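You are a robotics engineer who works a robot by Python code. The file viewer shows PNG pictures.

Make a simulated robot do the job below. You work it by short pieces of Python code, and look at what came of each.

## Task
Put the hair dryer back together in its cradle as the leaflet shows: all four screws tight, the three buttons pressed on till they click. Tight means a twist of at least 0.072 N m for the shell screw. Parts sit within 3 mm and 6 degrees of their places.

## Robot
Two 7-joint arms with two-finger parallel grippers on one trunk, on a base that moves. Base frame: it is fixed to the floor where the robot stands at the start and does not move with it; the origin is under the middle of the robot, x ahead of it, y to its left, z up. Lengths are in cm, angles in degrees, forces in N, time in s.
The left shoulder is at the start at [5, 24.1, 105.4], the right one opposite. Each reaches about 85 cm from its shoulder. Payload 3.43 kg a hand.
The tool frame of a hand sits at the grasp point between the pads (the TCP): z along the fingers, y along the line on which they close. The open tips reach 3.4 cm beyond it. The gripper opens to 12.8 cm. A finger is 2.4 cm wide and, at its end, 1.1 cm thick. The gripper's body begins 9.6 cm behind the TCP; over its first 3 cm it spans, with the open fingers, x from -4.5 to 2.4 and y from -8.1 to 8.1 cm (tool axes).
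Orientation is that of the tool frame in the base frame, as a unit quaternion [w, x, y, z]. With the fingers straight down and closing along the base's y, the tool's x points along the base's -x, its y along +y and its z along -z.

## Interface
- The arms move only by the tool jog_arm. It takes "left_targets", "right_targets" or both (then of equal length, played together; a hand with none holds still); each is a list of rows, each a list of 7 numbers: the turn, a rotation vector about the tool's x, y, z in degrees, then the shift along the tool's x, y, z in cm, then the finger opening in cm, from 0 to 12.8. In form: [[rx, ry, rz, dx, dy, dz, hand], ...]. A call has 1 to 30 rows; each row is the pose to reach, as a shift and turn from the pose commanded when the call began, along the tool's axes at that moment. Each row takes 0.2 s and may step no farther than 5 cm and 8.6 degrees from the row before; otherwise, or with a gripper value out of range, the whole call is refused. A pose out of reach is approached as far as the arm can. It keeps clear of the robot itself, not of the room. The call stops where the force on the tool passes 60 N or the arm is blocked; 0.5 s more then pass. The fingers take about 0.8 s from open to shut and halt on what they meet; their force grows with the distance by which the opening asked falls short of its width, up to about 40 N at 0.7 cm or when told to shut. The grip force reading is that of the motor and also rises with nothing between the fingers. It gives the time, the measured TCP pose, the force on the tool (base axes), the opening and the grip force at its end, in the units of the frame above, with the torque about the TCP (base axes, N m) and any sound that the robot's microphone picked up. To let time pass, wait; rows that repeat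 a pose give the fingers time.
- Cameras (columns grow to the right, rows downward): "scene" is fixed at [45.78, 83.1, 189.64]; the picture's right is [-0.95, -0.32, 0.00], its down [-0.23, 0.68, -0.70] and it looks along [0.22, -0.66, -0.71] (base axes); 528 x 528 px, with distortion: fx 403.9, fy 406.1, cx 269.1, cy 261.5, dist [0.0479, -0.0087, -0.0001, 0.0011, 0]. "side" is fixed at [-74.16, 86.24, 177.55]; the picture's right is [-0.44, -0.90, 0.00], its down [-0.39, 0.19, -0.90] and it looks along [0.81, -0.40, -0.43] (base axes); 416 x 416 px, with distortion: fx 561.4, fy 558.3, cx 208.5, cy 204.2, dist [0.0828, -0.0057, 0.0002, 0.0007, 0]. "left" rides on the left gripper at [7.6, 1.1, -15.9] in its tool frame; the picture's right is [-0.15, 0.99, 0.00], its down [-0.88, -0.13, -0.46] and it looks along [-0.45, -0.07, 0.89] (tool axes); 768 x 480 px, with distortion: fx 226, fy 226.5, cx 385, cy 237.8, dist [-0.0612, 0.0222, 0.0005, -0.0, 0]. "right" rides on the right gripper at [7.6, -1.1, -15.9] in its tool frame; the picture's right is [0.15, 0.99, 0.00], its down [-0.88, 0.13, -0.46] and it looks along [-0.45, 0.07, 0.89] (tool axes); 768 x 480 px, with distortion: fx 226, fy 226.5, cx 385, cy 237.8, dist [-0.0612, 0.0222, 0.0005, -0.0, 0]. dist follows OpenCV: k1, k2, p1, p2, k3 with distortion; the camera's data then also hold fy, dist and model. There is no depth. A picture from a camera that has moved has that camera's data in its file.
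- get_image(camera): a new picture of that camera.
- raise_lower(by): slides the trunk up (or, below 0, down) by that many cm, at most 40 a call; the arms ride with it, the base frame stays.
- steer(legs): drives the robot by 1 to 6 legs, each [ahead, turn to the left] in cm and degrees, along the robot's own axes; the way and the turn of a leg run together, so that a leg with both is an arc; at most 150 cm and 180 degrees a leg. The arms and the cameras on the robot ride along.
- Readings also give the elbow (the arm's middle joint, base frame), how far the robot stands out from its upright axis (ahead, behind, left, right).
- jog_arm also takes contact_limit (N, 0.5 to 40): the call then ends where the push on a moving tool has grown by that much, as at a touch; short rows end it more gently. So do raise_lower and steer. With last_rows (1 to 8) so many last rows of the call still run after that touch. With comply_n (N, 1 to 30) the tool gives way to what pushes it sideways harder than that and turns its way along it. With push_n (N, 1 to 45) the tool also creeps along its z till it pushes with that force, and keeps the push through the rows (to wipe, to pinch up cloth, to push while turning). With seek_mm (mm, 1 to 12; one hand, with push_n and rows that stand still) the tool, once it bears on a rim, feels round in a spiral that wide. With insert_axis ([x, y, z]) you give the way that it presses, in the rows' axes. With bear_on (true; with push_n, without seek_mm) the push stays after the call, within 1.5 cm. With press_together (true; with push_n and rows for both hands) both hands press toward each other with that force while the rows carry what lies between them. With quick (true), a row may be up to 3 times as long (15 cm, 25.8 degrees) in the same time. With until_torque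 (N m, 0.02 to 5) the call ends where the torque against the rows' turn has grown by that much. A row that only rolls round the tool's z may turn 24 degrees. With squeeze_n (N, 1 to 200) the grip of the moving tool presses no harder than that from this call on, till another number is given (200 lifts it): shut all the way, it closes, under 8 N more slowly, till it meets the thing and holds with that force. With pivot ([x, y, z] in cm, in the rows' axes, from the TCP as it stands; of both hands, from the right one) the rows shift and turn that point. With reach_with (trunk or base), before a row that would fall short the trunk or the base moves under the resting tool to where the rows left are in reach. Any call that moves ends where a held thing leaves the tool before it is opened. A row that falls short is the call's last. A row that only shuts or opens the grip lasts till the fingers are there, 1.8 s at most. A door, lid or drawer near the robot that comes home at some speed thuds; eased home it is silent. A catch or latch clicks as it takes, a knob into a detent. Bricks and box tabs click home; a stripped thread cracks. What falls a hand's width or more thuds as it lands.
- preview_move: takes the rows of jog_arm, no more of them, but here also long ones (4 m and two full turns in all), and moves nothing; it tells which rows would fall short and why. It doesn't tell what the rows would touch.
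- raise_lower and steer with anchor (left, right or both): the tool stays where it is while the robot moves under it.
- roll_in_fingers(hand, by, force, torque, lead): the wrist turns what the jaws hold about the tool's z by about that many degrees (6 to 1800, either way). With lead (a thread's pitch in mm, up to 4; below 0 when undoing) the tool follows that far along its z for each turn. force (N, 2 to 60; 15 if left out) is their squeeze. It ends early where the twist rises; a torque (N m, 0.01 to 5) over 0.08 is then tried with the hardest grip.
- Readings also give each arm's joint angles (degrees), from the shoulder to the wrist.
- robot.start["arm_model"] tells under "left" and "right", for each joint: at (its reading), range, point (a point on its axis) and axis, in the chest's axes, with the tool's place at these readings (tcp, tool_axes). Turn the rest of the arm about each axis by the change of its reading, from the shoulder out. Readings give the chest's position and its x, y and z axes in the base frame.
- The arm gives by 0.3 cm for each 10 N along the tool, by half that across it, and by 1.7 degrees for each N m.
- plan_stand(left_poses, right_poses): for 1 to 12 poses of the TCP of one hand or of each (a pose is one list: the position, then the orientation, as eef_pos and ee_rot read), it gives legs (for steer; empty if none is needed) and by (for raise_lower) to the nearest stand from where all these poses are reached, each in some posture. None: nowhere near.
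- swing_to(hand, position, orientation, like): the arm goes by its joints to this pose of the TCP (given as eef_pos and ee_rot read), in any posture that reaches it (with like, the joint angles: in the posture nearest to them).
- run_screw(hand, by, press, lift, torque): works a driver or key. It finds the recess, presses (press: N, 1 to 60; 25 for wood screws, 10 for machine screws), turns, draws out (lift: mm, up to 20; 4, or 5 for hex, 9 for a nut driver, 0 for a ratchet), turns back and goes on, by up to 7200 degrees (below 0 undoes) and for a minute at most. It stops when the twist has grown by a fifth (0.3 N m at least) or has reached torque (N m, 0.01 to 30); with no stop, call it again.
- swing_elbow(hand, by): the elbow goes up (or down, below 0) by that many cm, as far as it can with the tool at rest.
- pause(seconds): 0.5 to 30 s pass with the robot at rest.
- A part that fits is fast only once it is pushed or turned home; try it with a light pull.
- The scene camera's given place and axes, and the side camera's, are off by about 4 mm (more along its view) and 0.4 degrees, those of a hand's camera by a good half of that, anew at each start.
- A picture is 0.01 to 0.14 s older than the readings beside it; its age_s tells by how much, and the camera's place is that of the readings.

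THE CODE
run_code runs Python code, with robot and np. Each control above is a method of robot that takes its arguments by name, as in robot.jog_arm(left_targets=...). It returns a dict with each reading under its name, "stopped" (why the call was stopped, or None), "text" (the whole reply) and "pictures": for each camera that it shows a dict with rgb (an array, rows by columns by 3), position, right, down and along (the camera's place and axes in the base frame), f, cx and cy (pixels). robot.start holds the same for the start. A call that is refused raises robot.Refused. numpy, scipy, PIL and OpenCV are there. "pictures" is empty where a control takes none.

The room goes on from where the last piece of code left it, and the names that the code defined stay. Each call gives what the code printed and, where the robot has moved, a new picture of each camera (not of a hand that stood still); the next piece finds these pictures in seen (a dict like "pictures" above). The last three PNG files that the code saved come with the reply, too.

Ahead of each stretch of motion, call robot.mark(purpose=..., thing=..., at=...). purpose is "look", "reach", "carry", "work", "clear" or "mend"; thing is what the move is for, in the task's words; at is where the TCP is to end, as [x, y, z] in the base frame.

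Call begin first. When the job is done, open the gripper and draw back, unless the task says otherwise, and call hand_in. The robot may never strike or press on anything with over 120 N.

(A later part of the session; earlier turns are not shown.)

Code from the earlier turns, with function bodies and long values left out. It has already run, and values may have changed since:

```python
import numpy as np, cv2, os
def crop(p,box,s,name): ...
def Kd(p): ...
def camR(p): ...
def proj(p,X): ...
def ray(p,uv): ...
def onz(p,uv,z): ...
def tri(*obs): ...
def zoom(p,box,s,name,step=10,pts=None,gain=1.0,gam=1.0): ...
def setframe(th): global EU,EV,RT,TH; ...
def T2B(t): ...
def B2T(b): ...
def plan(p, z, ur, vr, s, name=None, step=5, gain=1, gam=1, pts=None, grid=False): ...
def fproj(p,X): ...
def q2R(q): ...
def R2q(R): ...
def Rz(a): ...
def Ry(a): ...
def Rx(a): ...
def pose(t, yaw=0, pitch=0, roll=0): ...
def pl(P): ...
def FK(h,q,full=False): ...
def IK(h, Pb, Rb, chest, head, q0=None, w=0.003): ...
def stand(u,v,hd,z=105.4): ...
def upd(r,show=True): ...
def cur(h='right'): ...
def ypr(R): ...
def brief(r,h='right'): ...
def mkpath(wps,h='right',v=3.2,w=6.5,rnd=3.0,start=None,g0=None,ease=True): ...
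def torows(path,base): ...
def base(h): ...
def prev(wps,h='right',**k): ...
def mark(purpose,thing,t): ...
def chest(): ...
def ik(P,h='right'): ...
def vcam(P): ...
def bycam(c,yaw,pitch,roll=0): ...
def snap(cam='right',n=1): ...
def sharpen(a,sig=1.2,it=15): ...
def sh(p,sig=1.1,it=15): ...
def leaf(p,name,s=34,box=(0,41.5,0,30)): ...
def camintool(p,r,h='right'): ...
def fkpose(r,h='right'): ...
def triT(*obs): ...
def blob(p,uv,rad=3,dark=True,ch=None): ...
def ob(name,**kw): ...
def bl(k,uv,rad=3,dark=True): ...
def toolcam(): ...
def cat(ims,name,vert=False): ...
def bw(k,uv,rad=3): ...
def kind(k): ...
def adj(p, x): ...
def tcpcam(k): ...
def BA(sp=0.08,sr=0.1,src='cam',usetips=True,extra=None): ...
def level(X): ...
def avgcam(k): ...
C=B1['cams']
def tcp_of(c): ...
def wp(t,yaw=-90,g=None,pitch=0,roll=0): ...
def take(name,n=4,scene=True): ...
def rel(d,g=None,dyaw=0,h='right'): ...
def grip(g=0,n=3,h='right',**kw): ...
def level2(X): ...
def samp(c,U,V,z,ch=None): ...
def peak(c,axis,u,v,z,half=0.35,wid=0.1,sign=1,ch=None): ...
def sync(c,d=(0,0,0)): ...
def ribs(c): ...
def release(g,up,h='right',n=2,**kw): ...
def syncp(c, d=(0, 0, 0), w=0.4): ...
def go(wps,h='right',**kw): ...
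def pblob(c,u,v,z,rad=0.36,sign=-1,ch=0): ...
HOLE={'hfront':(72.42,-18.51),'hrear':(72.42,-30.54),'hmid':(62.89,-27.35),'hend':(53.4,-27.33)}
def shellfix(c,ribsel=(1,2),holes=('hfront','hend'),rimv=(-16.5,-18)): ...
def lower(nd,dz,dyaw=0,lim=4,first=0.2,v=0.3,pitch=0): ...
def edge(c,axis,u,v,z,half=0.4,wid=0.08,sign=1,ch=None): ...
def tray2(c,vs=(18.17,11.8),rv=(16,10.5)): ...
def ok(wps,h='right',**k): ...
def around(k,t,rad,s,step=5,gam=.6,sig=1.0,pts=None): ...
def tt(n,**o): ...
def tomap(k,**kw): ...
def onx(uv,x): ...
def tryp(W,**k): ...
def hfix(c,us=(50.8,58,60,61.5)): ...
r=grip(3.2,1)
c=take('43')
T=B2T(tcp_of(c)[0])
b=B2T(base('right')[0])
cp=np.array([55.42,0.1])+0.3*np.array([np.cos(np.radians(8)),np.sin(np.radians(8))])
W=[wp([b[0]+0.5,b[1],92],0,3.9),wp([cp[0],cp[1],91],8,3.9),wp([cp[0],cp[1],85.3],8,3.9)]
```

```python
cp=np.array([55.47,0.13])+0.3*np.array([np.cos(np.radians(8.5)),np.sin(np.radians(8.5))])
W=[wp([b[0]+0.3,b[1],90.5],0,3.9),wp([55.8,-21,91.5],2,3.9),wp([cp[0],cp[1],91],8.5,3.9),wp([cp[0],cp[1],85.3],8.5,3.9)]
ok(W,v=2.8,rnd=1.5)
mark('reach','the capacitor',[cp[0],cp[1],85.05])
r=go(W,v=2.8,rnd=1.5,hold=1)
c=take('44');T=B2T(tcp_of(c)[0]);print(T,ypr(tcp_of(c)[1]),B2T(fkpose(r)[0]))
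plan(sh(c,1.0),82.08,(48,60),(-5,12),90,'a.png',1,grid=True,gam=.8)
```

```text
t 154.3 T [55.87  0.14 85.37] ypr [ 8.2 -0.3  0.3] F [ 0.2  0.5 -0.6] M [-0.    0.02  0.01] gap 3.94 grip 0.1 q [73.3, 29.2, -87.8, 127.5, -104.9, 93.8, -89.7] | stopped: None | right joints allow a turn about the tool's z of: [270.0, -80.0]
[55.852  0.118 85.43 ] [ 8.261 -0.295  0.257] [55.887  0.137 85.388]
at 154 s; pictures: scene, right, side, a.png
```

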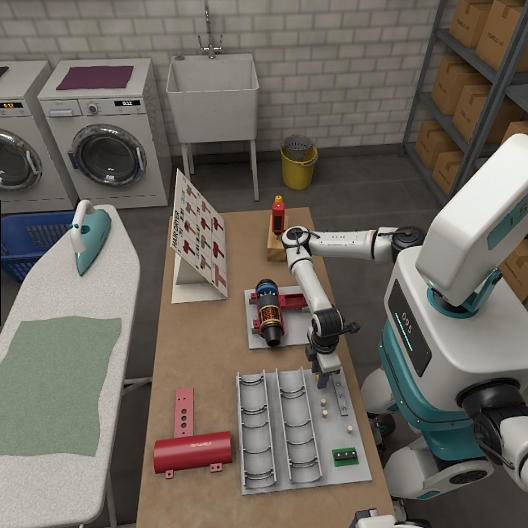

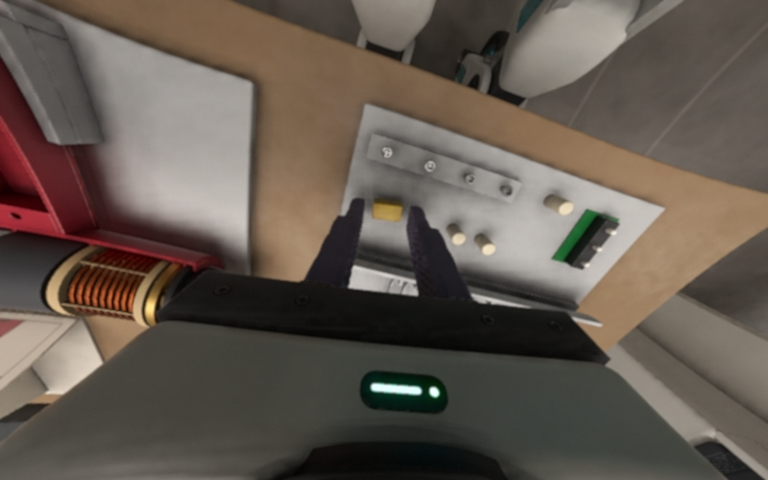

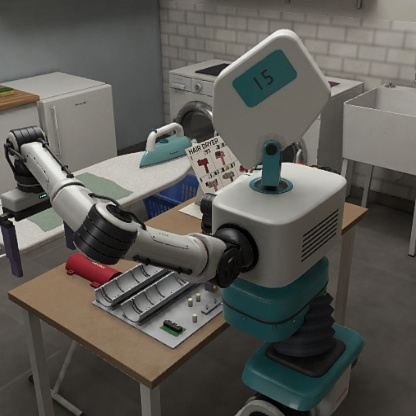

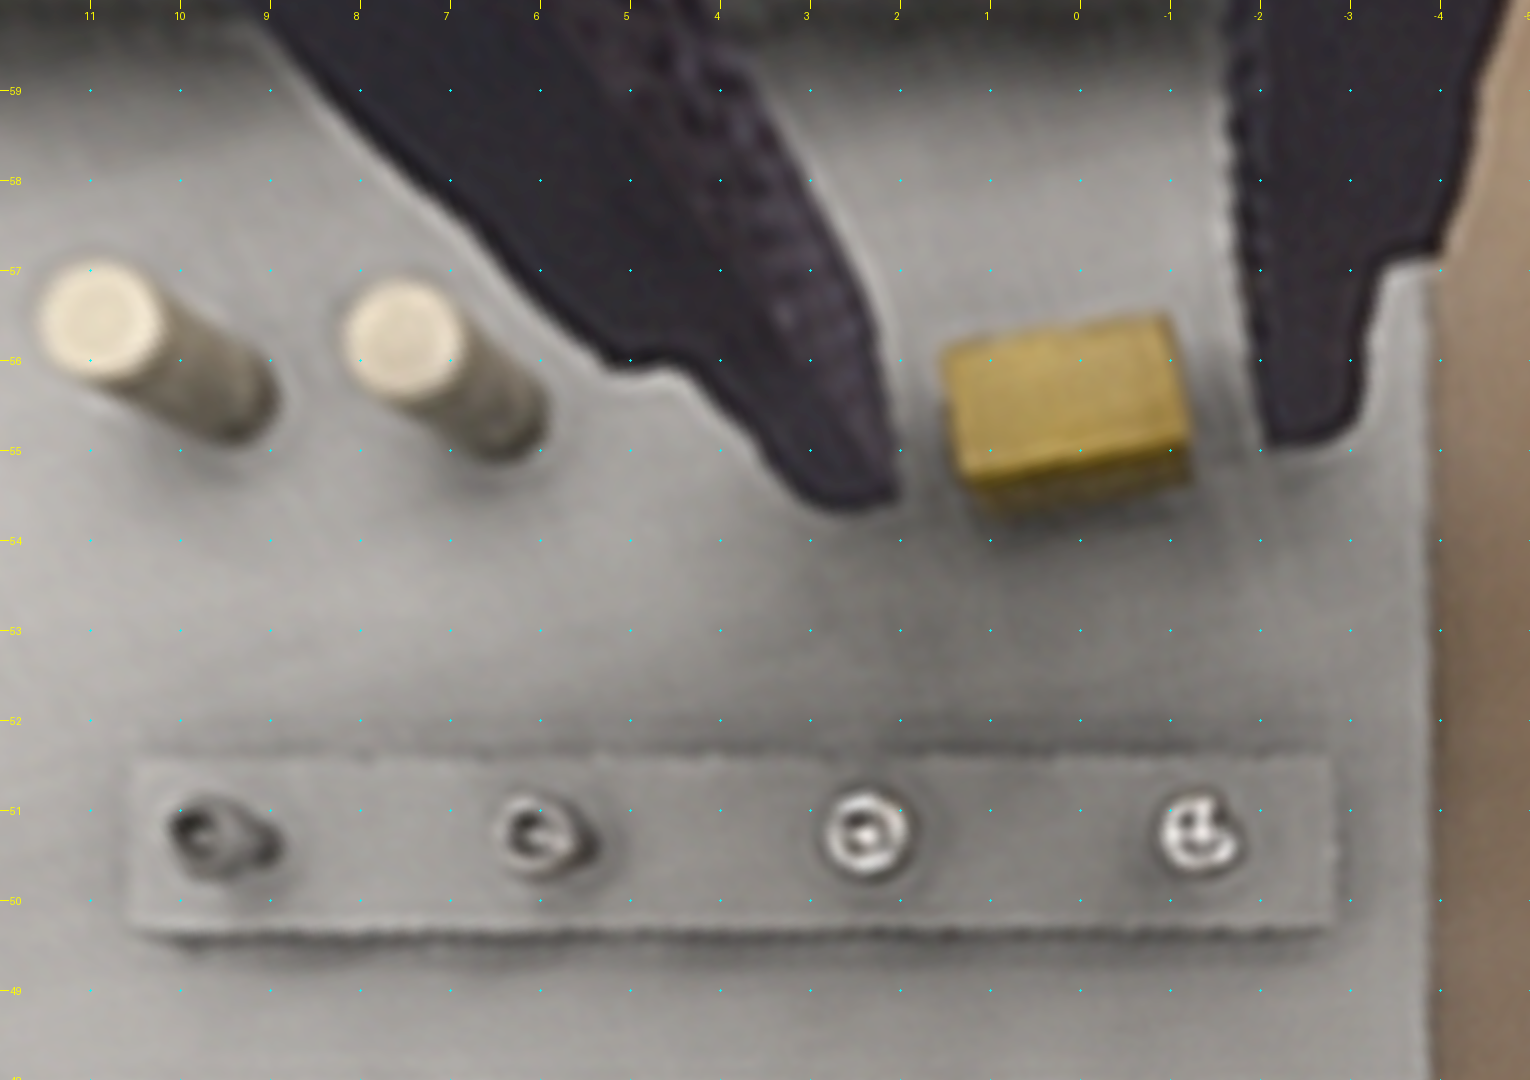

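```python
r=go([rel([0.0,0.08,-0.34],3.2,dyaw=1.0)],v=0.5)
r=grip(0,2,squeeze_n=15)
c=take('45',scene=False);T=B2T(tcp_of(c)[0]);print(T,ypr(tcp_of(c)[1]),B2T(fkpose(r)[0]))
plan(sh(c,1.0),82.08,(52,59),(-4,4),120,'a.png',0.5,grid=True,gam=.8)
assert 2.3<r['right_finger_gap']<2.8
ZP=T[2]
syncp(c)
W=[wp([55.85,0.2,91.5],9),wp([55.6,-20,92],2),wp([55.1,-27.33,91.7],0),wp([55.1,-27.33,89.9],0)]
ok(W,v=2.4,rnd=1.5)
mark('carry','the capacitor',[55.1,-27.33,88.3])
r=go(W,v=2.4,rnd=1.5,hold=1)
c=take('46');T=B2T(tcp_of(c)[0]);print(T,ypr(tcp_of(c)[1]),B2T(fkpose(r)[0]))
print(pblob(c,53.4,-27.33,84.86),pblob(c,62.89,-27.35,84.86));hfix(c,(50.8,52,60,61.5))
cat([plan(sh(c,1.0,20),z,(49,64),(-31,-24),80,None,1,grid=True,gam=.75) for z in(84.85,T[2]-ZP+82.08)],'b.png')
```

```text
t 155.3 T [55.88  0.39 85.02] ypr [9.6 0.1 0.2] F [ 0.  -0.7  0.8] M [-0.01  0.   -0.02] gap 3.21 grip 0.1 q [73.1, 28.7, -88.4, 127.4, -105.9, 93.5, -90.4] | stopped: None | right joints allow a turn about the tool's z of: [270.0, -80.0]
t 156.8 T [55.89  0.39 85.02] ypr [9.6 0.1 0.2] F [0.4 0.2 0.3] M [ 0.   -0.01  0.  ] gap 2.52 grip 12.4 q [73.1, 28.8, -88.4, 127.4, -105.9, 93.5, -90.4] | stopped: None | right joints allow a turn about the tool's z of: [270.0, -80.0]
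[55.81   0.306 85.025] [9.612 0.062 0.175] [55.909  0.335 85.048]
t 160.6 T [ 55.04 -27.39  89.68] ypr [-0.1 -0.1 -0.1] F [ 0.2 -0.6 -0.5] M [-0.01 -0.02 -0.01] gap 2.52 grip 12.2 q [70.0, 91.3, -75.0, 137.6, -93.4, 86.5, -132.4] | stopped: None | right joints allow a turn about the tool's z of: [300.0, -40.0]
[ 55.023 -27.374  89.779] [-0.106 -0.101 -0.142] [ 55.007 -27.321  89.788]
[ 53.733 -27.207  18.652] [ 62.894 -27.357 103.334]
left edge [-24.974, -24.991, -25.308, -25.311] right edge [-29.793, -29.42, -30.117, -30.055]
boss far [54.206, 54.198] pocket far [61.993, 61.984] plate near [48.795, 48.819, 48.862] plate L,R -12.696 -36.481
at 161 s; pictures: scene, right, side, a.png, b.png
```

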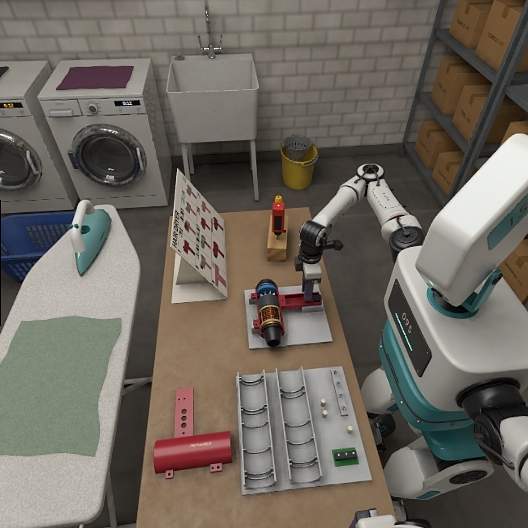

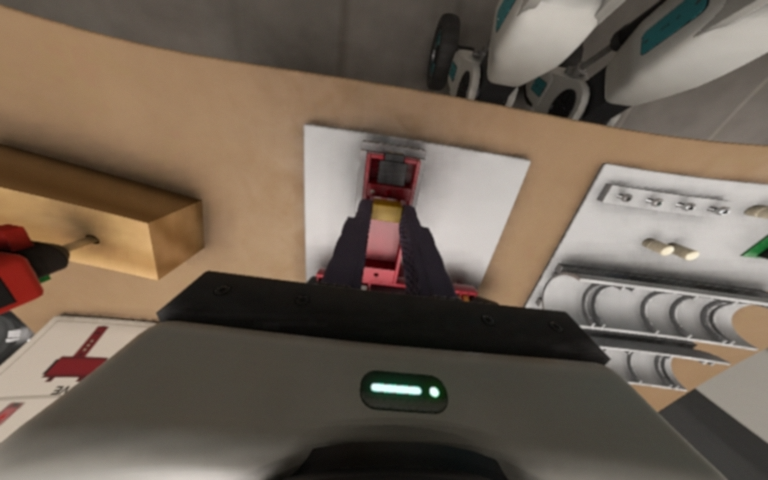

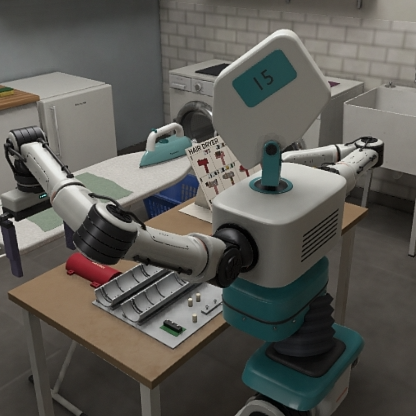

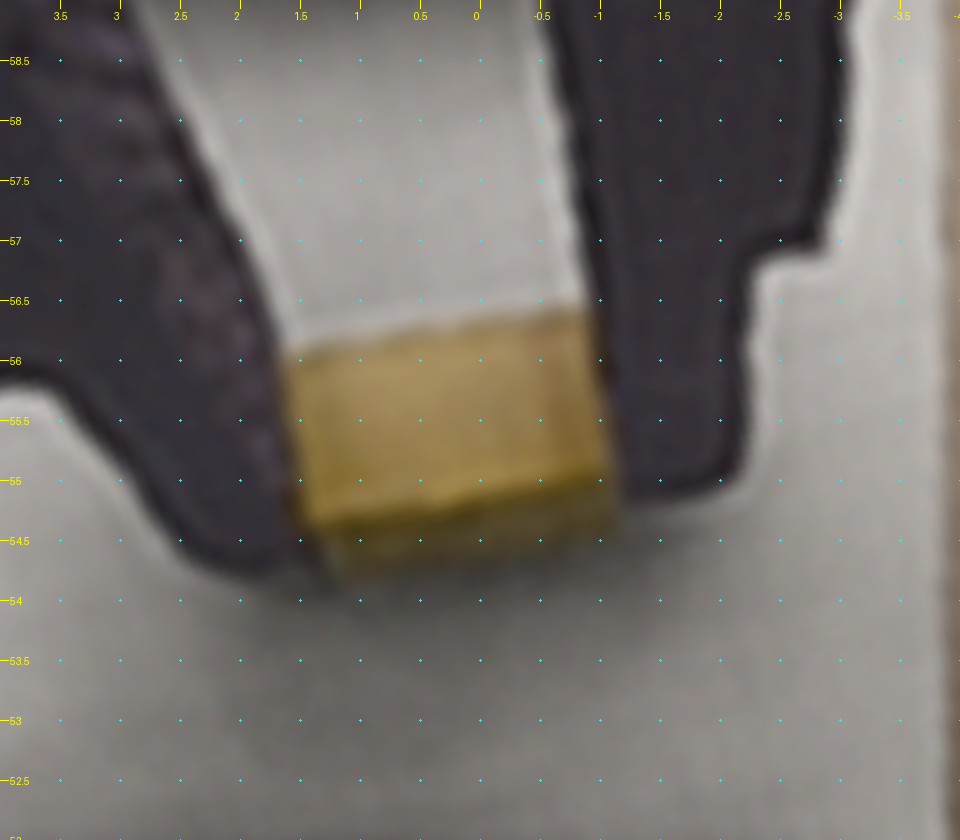

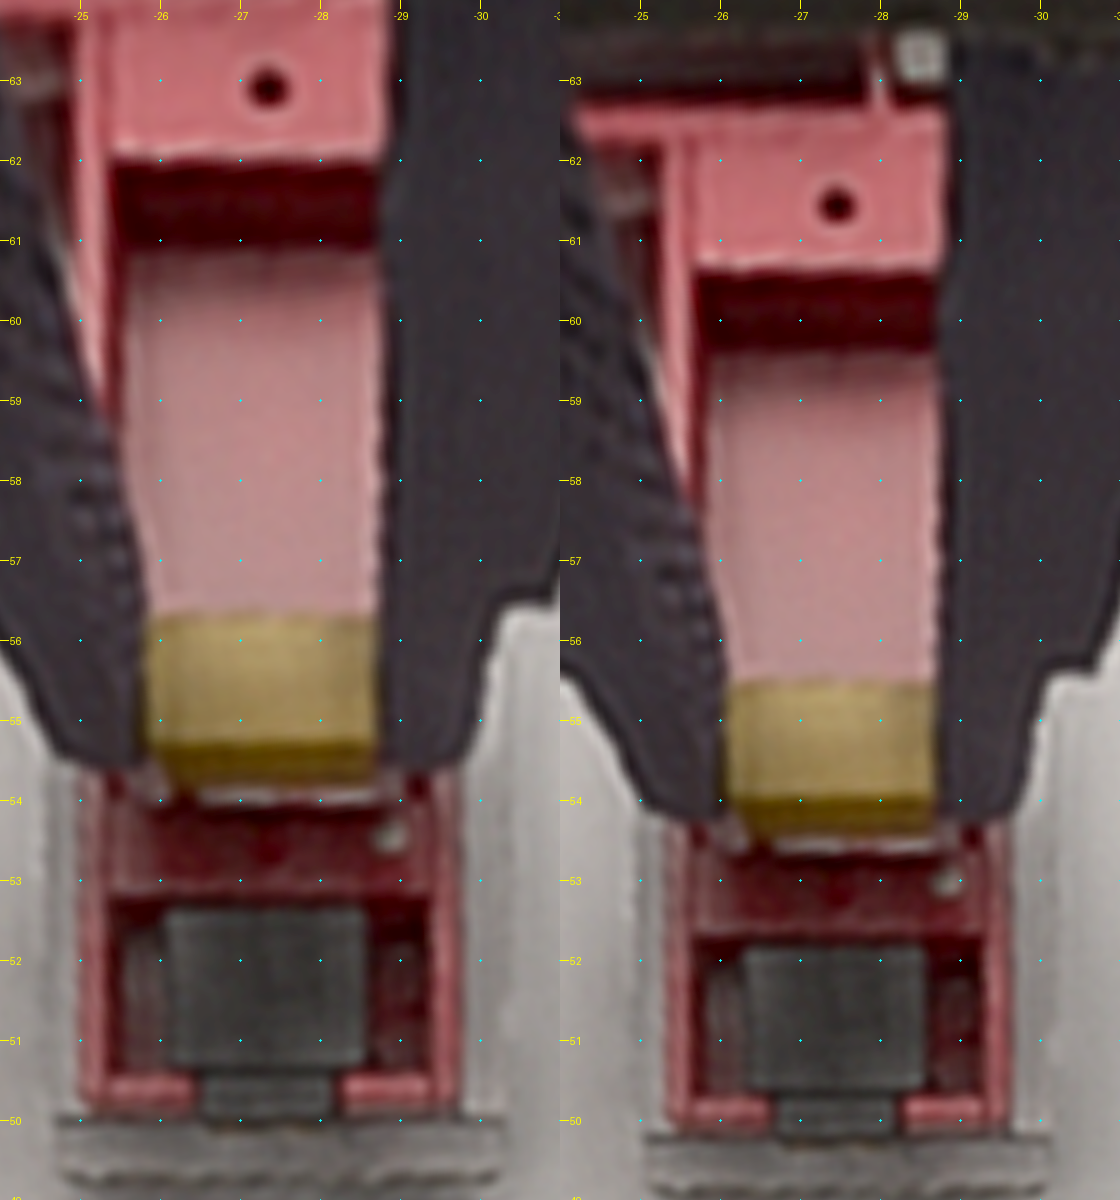

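```python
r=lower([0.05,0.0],T[2]-88.0,lim=5,first=0.1,v=0.25)
c=take('47');T=B2T(tcp_of(c)[0]);print(T,ypr(tcp_of(c)[1]),B2T(fkpose(r)[0]))
print(pblob(c,62.89,-27.35,84.86));hfix(c,(50.8,52))
cat([plan(sh(c,1.0,20),z,(49,60),(-31,-24),100,None,1,grid=True,gam=.75) for z in(84.85,T[2]-ZP+82.08)],'b.png')
```

```text
t 162.0 T [ 55.06 -27.43  89.33] ypr [-0.1 -0.1 -0.1] F [-0.9 -0.   0.7] M [ 0.01 -0.    0.  ] gap 2.52 grip 11.8 q [69.3, 91.2, -75.4, 137.3, -94.1, 85.7, -132.6] | stopped: stopped in row 5 (right hand): the force on the tool changed by as much as was asked; the commanded pose now lies on the row's line, as far along as the tool got | right joints allow a turn about the tool's z of: [300.0, -40.0] / stopped in row 5 (right hand): the force on the tool changed by as much as was asked; the commanded pose now lies on the row's line, as far along as the tool got
[ 54.979 -27.394  89.355] [-0.073 -0.092 -0.125] [ 55.059 -27.335  89.327]
[ 62.841 -27.309 108.027]
left edge [-25.267, -25.266] right edge [-29.762, -29.752]
boss far [53.69, 53.638] pocket far [61.923, 61.926] plate near [48.695, 48.723, 48.746] plate L,R -12.634 -36.459
at 162 s; pictures: scene, right, side, b.png
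```

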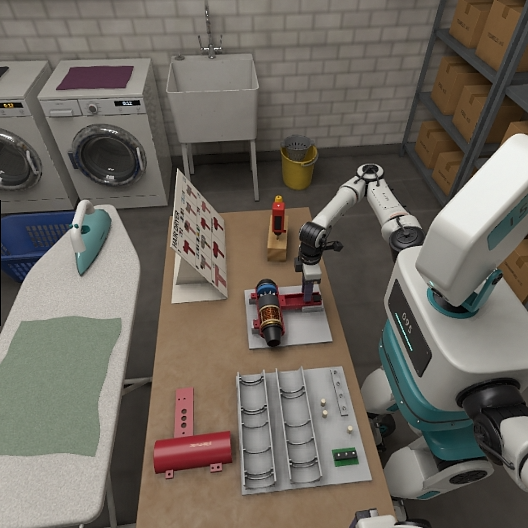

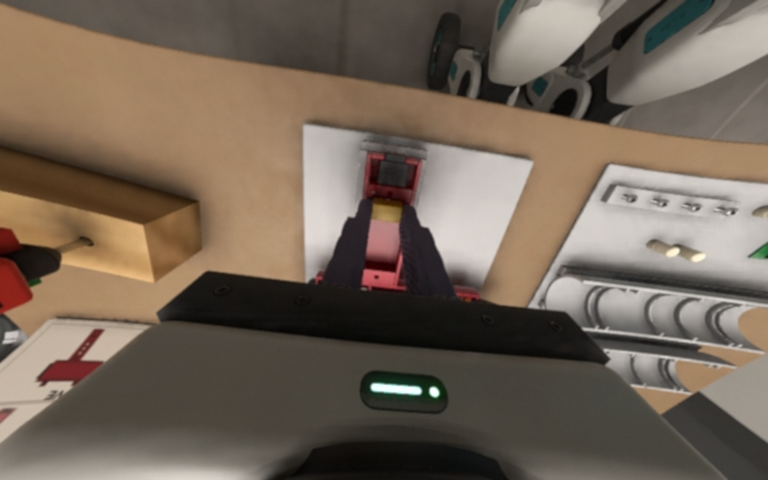

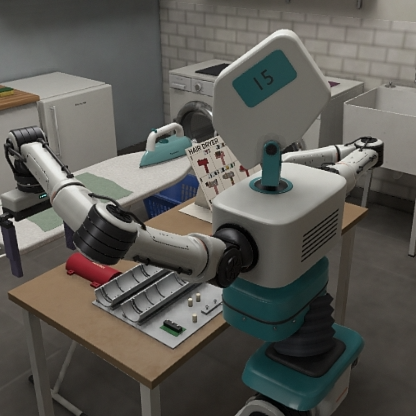

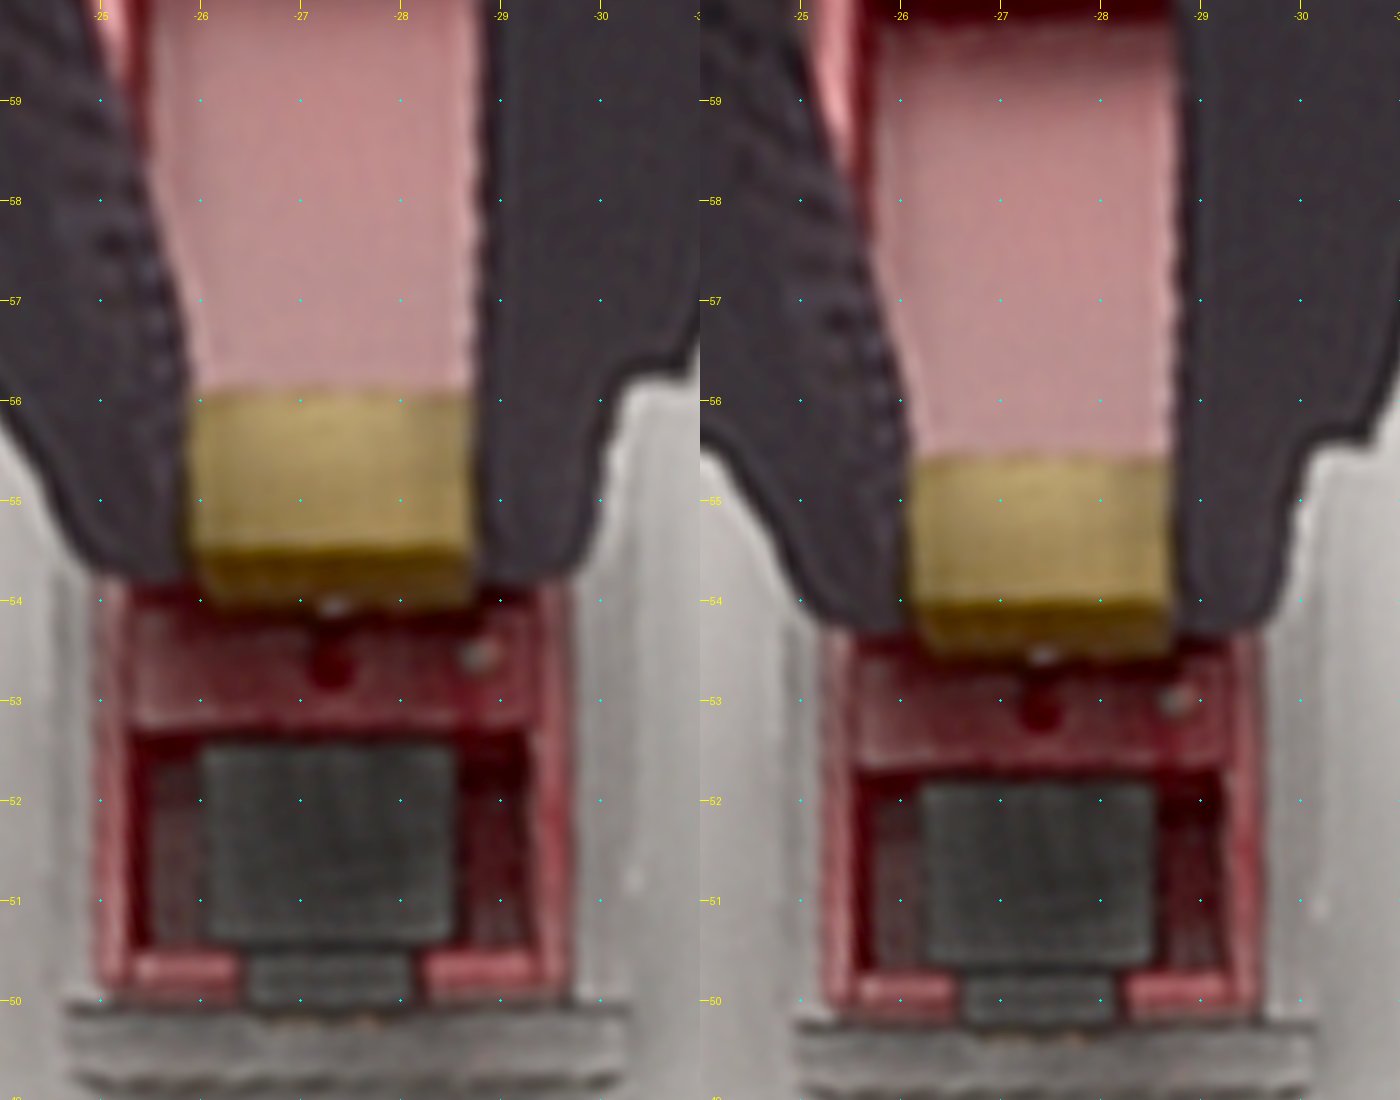

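```python
r=go([rel([0.09,0.04,0.03]),rel([0.09,0.04,-(T[2]-88.0)])],v=0.2,rnd=0,ease=False,contact_limit=5)
c=take('48');T=B2T(tcp_of(c)[0]);print(T,ypr(tcp_of(c)[1]),B2T(fkpose(r)[0]))
print(pblob(c,62.89,-27.35,84.86));hfix(c,(50.8,52))
cat([plan(sh(c,1.0,20),z,(49,60),(-31,-24),100,None,1,grid=True,gam=.75) for z in(84.85,T[2]-ZP+82.08)],'b.png')
```

```text
t 164.4 T [ 55.3  -27.31  88.34] ypr [-0.1 -0.1 -0.1] F [-0.2 -0.4 -0.2] M [ 0.02 -0.02 -0.02] gap 2.52 grip 12.5 q [67.8, 90.6, -76.3, 136.8, -96.0, 84.2, -132.3] | stopped: stopped in row 8 (right hand): the force on the tool changed by as much as was asked; the commanded pose now lies on the row's line, as far along as the tool got | right joints allow a turn about the tool's z of: [300.0, -40.0] / stopped in row 8 (right hand): the force on the tool changed by as much as was asked; the commanded pose now lies on the row's line, as far along as the tool got
[ 55.175 -27.302  88.325] [-0.033 -0.138 -0.084] [ 55.219 -27.319  88.269]
[ 62.891 -27.294 108.145]
left edge [-25.246, -25.239] right edge [-29.765, -29.753]
boss far [53.954, 53.943] pocket far [62.006, 62.012] plate near [48.742, 48.759, 48.786] plate L,R -12.605 -36.436
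at 164 s; pictures: scene, right, side, b.png
```

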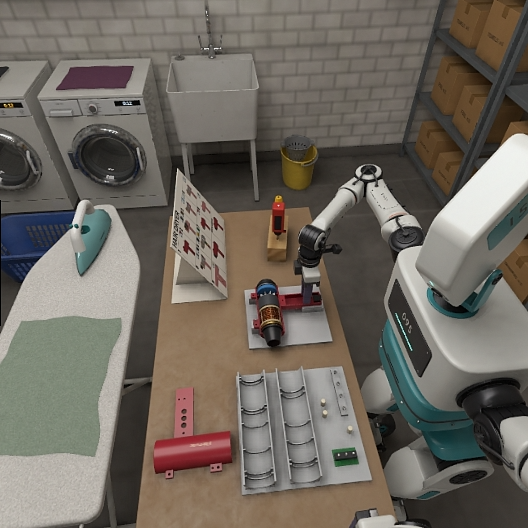

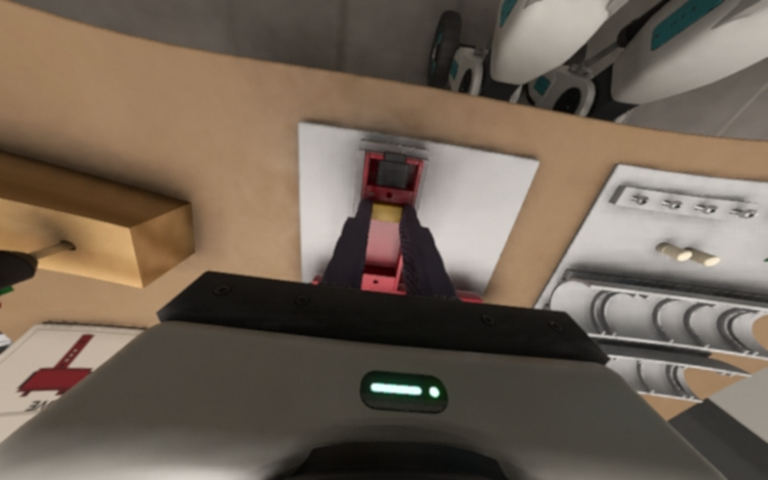

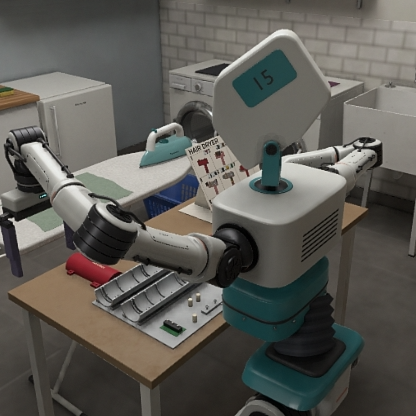

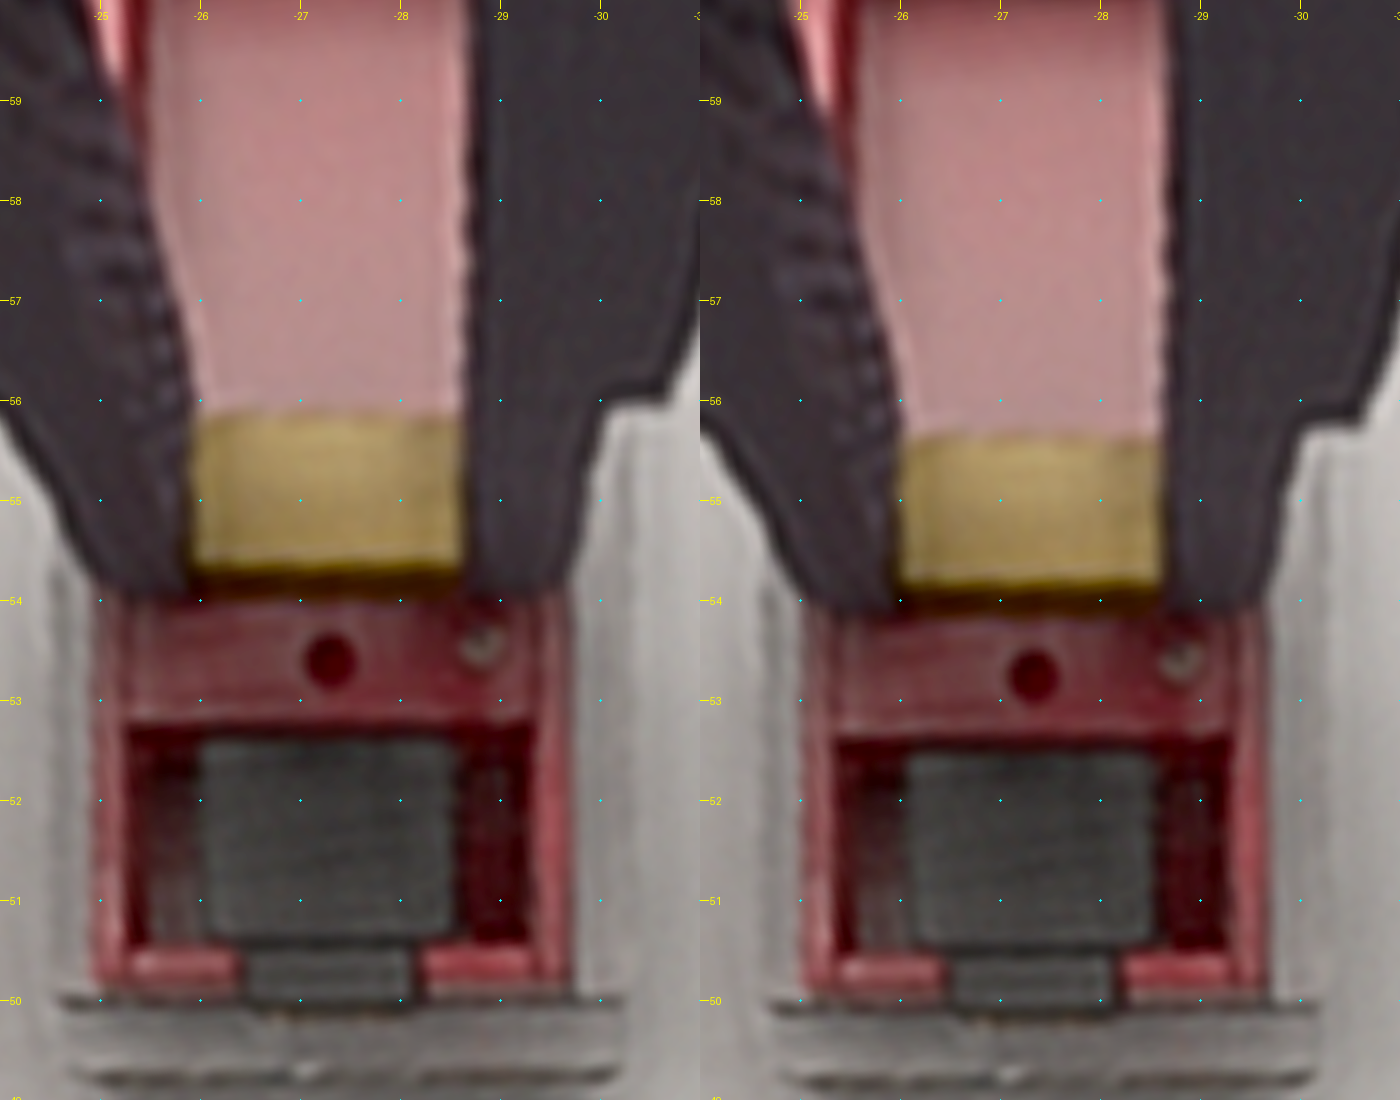

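```python
r=go([rel([-0.07,0,0.02])],v=0.2,ease=False)
mark('clear','the capacitor',[55.13,-27.3,88.35])
r=grip(3.2,1)
c=take('49');T=B2T(tcp_of(c)[0]);print(T,ypr(tcp_of(c)[1]),B2T(fkpose(r)[0]))
cat([plan(sh(c,1.0,20),z,(49,60),(-31,-24),100,None,1,grid=True,gam=.75) for z in(84.85,84.6)],'b.png')
```

```text
t 164.8 T [ 55.3  -27.31  88.34] ypr [-0.1 -0.1 -0.1] F [0.8 1.1 0.4] M [ 0.03 -0.01  0.01] gap 2.52 grip 11.3 q [67.8, 90.6, -76.3, 136.9, -96.0, 84.2, -132.3] | stopped: None | right joints allow a turn about the tool's z of: [300.0, -40.0]
t 165.6 T [ 55.29 -27.31  88.34] ypr [-0.1 -0.1 -0.1] F [ 0.6 -0.2  0.4] M [ 0.   -0.01  0.02] gap 3.23 grip 0.0 q [67.8, 90.6, -76.3, 136.9, -96.0, 84.2, -132.3] | stopped: None | right joints allow a turn about the tool's z of: [300.0, -40.0]
[ 55.172 -27.301  88.326] [-0.038 -0.132 -0.084] [ 55.183 -27.275  88.274]
at 166 s; pictures: scene, right, side, b.png
```

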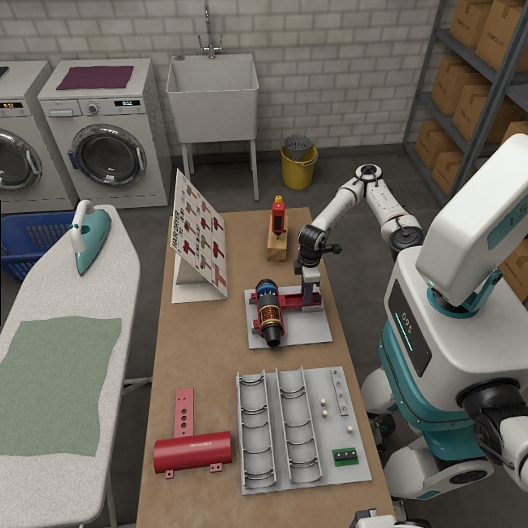

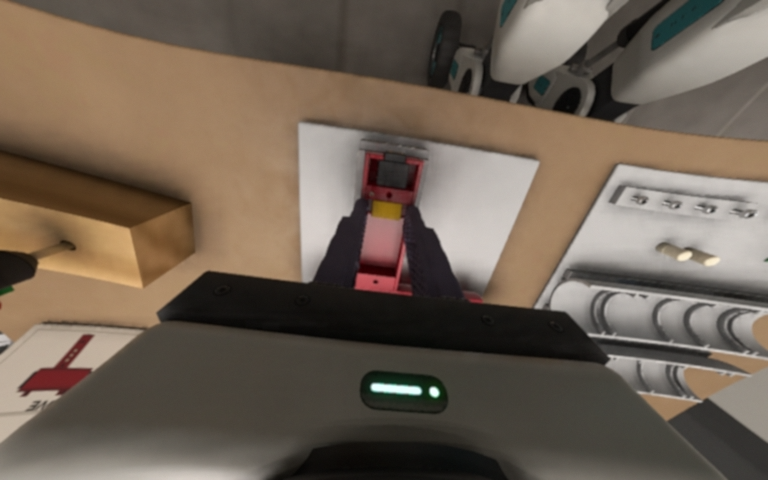

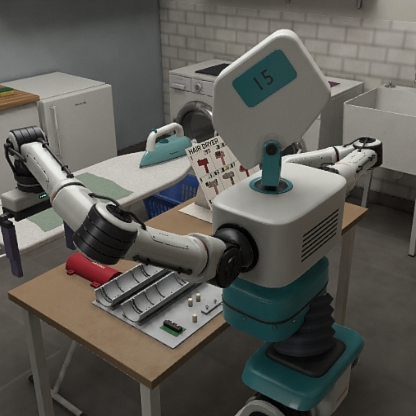

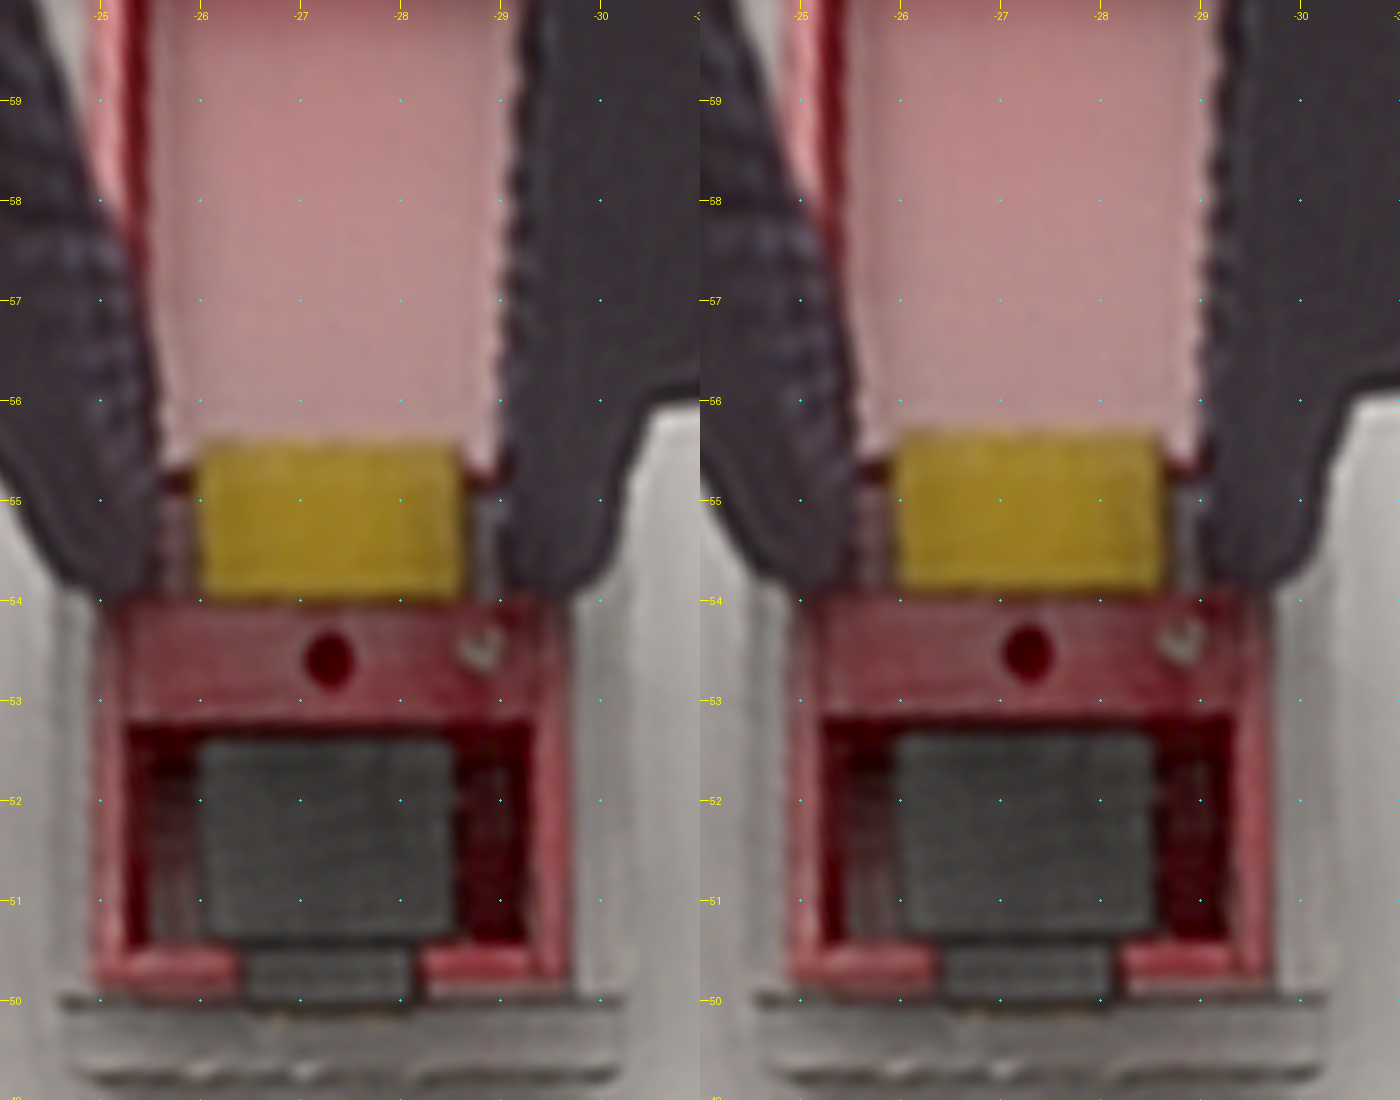

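```python
syncp(C['r49'],(0.03,0,0))
W=[wp([55.3,-27.3,90.2],0,3.2),wp([57.5,-20,90.5],0,3.0)]
ok(W,v=2,rnd=1)
mark('reach','the switch board',[53.0,21.17,84.8])
r=go(W,v=2,rnd=1,hold=1)
c=take('50');T=B2T(tcp_of(c)[0]);print(T,ypr(tcp_of(c)[1]),B2T(fkpose(r)[0]))
cat([around(k,[54.5,-27.3,84.7],35,11,gam=.7) for k in('r49','r50')],'a.png')
u,v=fproj(C['s50'],T2B([54.5,-27.3,84.7]))[0].astype(int);zoom(C['s50'],(u-25,v-18,u+25,v+18),20,'b.png',5,gam=.7)
```

```text
t 167.2 T [ 57.26 -20.    90.48] ypr [-0.1 -0.   0. ] F [-1.  -0.4  0.6] M [-0.02 -0.    0.04] gap 3.07 grip 0.1 q [70.8, 73.4, -72.3, 136.9, -94.3, 93.3, -116.4] | stopped: None | right joints allow a turn about the tool's z of: [280.0, -50.0]
[ 57.29  -19.999  90.501] [-0.063 -0.024 -0.016] [ 57.445 -19.977  90.471]
at 167 s; pictures: scene, right, side, a.png, b.png
```

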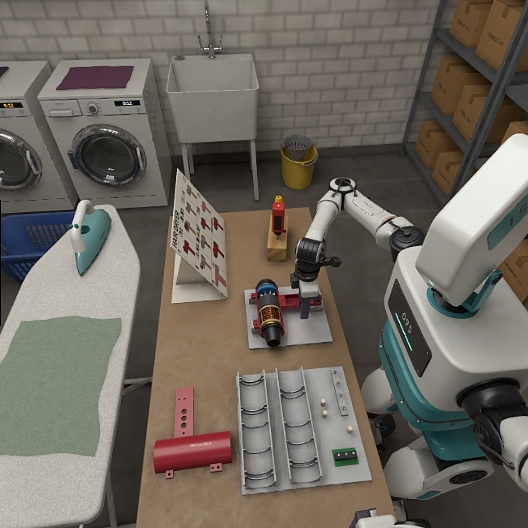

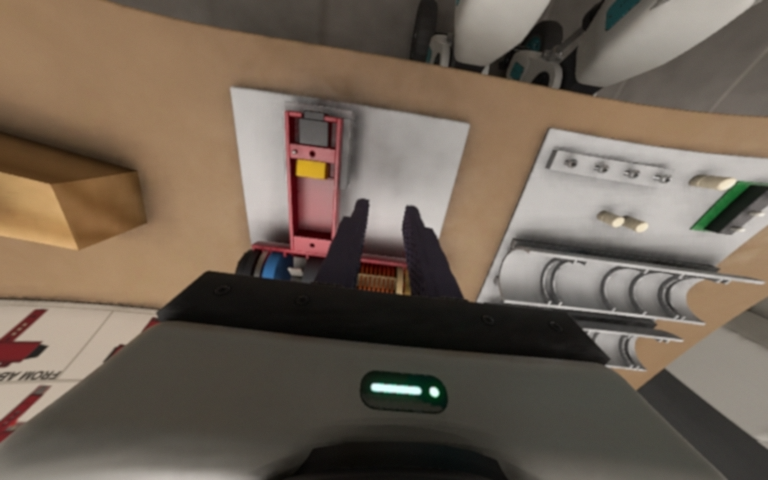

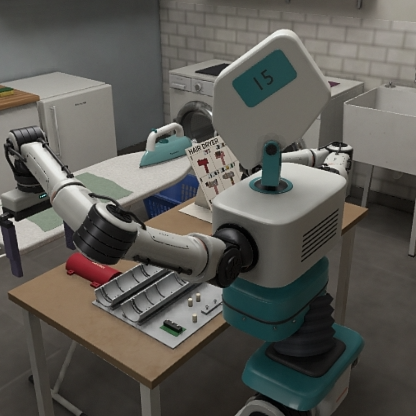

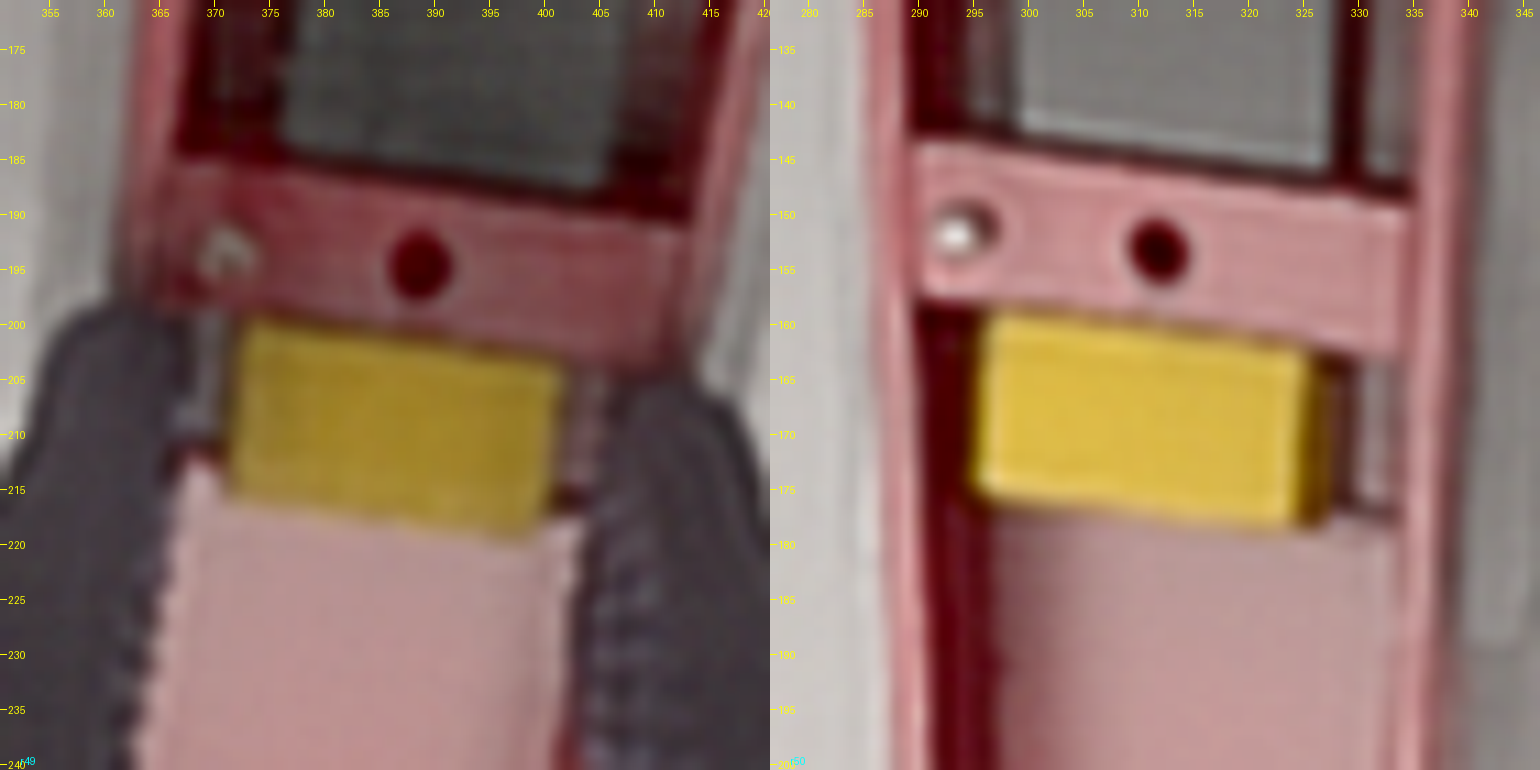

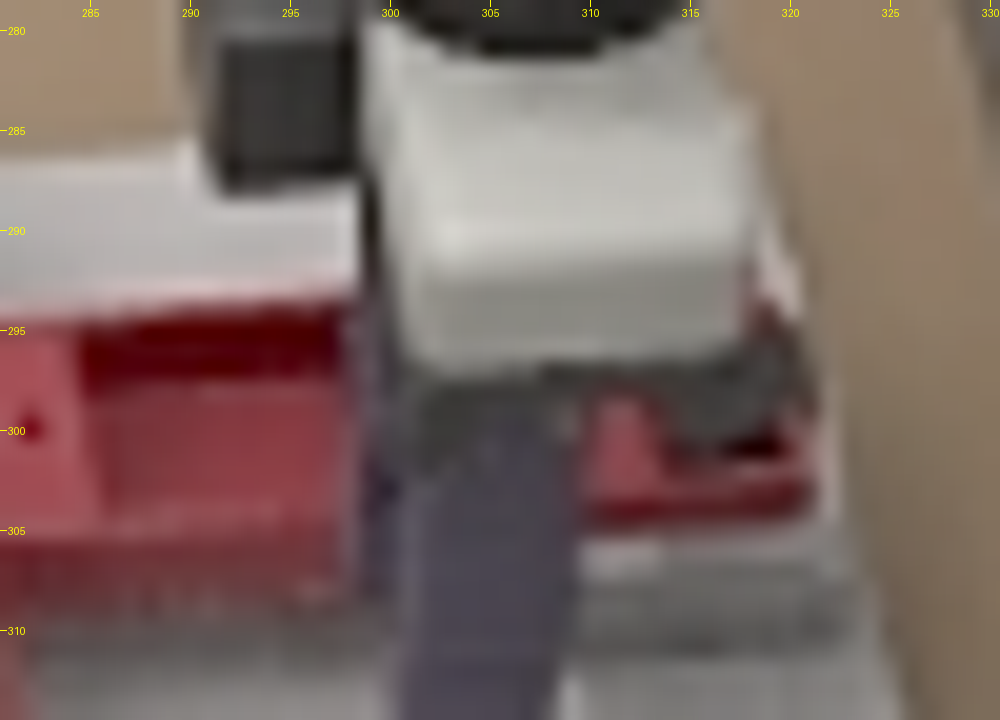

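```python
def tomap2(k,holes=('hend','hmid')):
    A=[];b=[]
    for n in holes:
        u,v=HOLE[n];m=pblob(C[k],u,v,84.86);b.append(m[:2]-[u,v])
    d=np.mean(b,0);print(k,np.round(b,2).tolist());c=dict(C[k]);c['position']=c['position']-T2B([d[0],d[1],0]);C['m'+k]=c
tomap2('r49',('hend',));tomap2('r50',('hend',))
tt('NR',mr49=(372.7,199),mr50=(296,158.7));tt('NL',mr49=(402,203.3),mr50=(325.7,162));tt('FR',mr49=(370.7,215.7),mr50=(294.7,176));tt('FL',mr49=(399.7,220),mr50=(324.3,179))
tt('socket FR',mr49=(375.7,184),mr50=(299,142.7));tt('socket FL',mr49=(405.3,188),mr50=(327.5,146.3))
```

```text
r49 [[0.02, 0.05]]
r50 [[-0.06, 0.05]]
NR [ 53.96 -28.7   85.01] [[-0.3, 0.6], [0.3, -0.6]]
NL [ 53.97 -26.07  84.84] [[-0.0, 0.1], [0.0, -0.1]]
FR [ 55.41 -28.69  85.4 ] [[-0.5, 1.0], [0.5, -0.9]]
FL [ 55.43 -26.04  85.24] [[-0.1, 0.2], [0.1, -0.2]]
socket FR [ 52.67 -28.58  84.55] [[0.0, -0.0], [-0.0, 0.0]]
socket FL [ 52.62 -26.    84.64] [[0.0, -0.0], [-0.0, 0.0]]
at 167 s; pictures: none, as the robot has not moved
```

```python
syncp(C['r50'],(0.06,-0.04,0))
W=[wp([57.9,-27.33,90.0],0,0.4),wp([57.9,-27.33,87.4],0,0.4)]
ok(W,v=1.6,rnd=0.8)
mark('mend','the capacitor',[56.75,-27.33,87.4])
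r=go(W,v=1.6,rnd=0.8,hold=1)
c=take('51',scene=False);T=B2T(tcp_of(c)[0]);print(T,ypr(tcp_of(c)[1]),B2T(fkpose(r)[0]),pblob(c,53.4,-27.33,84.86))
plan(sh(c,1.0,20),84.85,(49,60),(-31,-24),100,'a.png',1,grid=True,gam=.75)
```

```text
t 170.5 T [ 57.98 -27.96  88.21] ypr [-0.4  0.2 -1.6] F [ -2.9 -15.   20.7] M [-0.72  0.13 -0.02] gap 0.5 grip 7.2 q [65.6, 85.9, -73.1, 131.5, -97.5, 86.6, -132.9] | stopped: None | right joints allow a turn about the tool's z of: [300.0, -30.0]
[ 57.936 -28.016  88.281] [-0.362  0.298 -1.592] [ 57.919 -28.05   88.05 ] [ 53.401 -27.304  65.059]
at 170 s; pictures: scene, right, side, a.png
```

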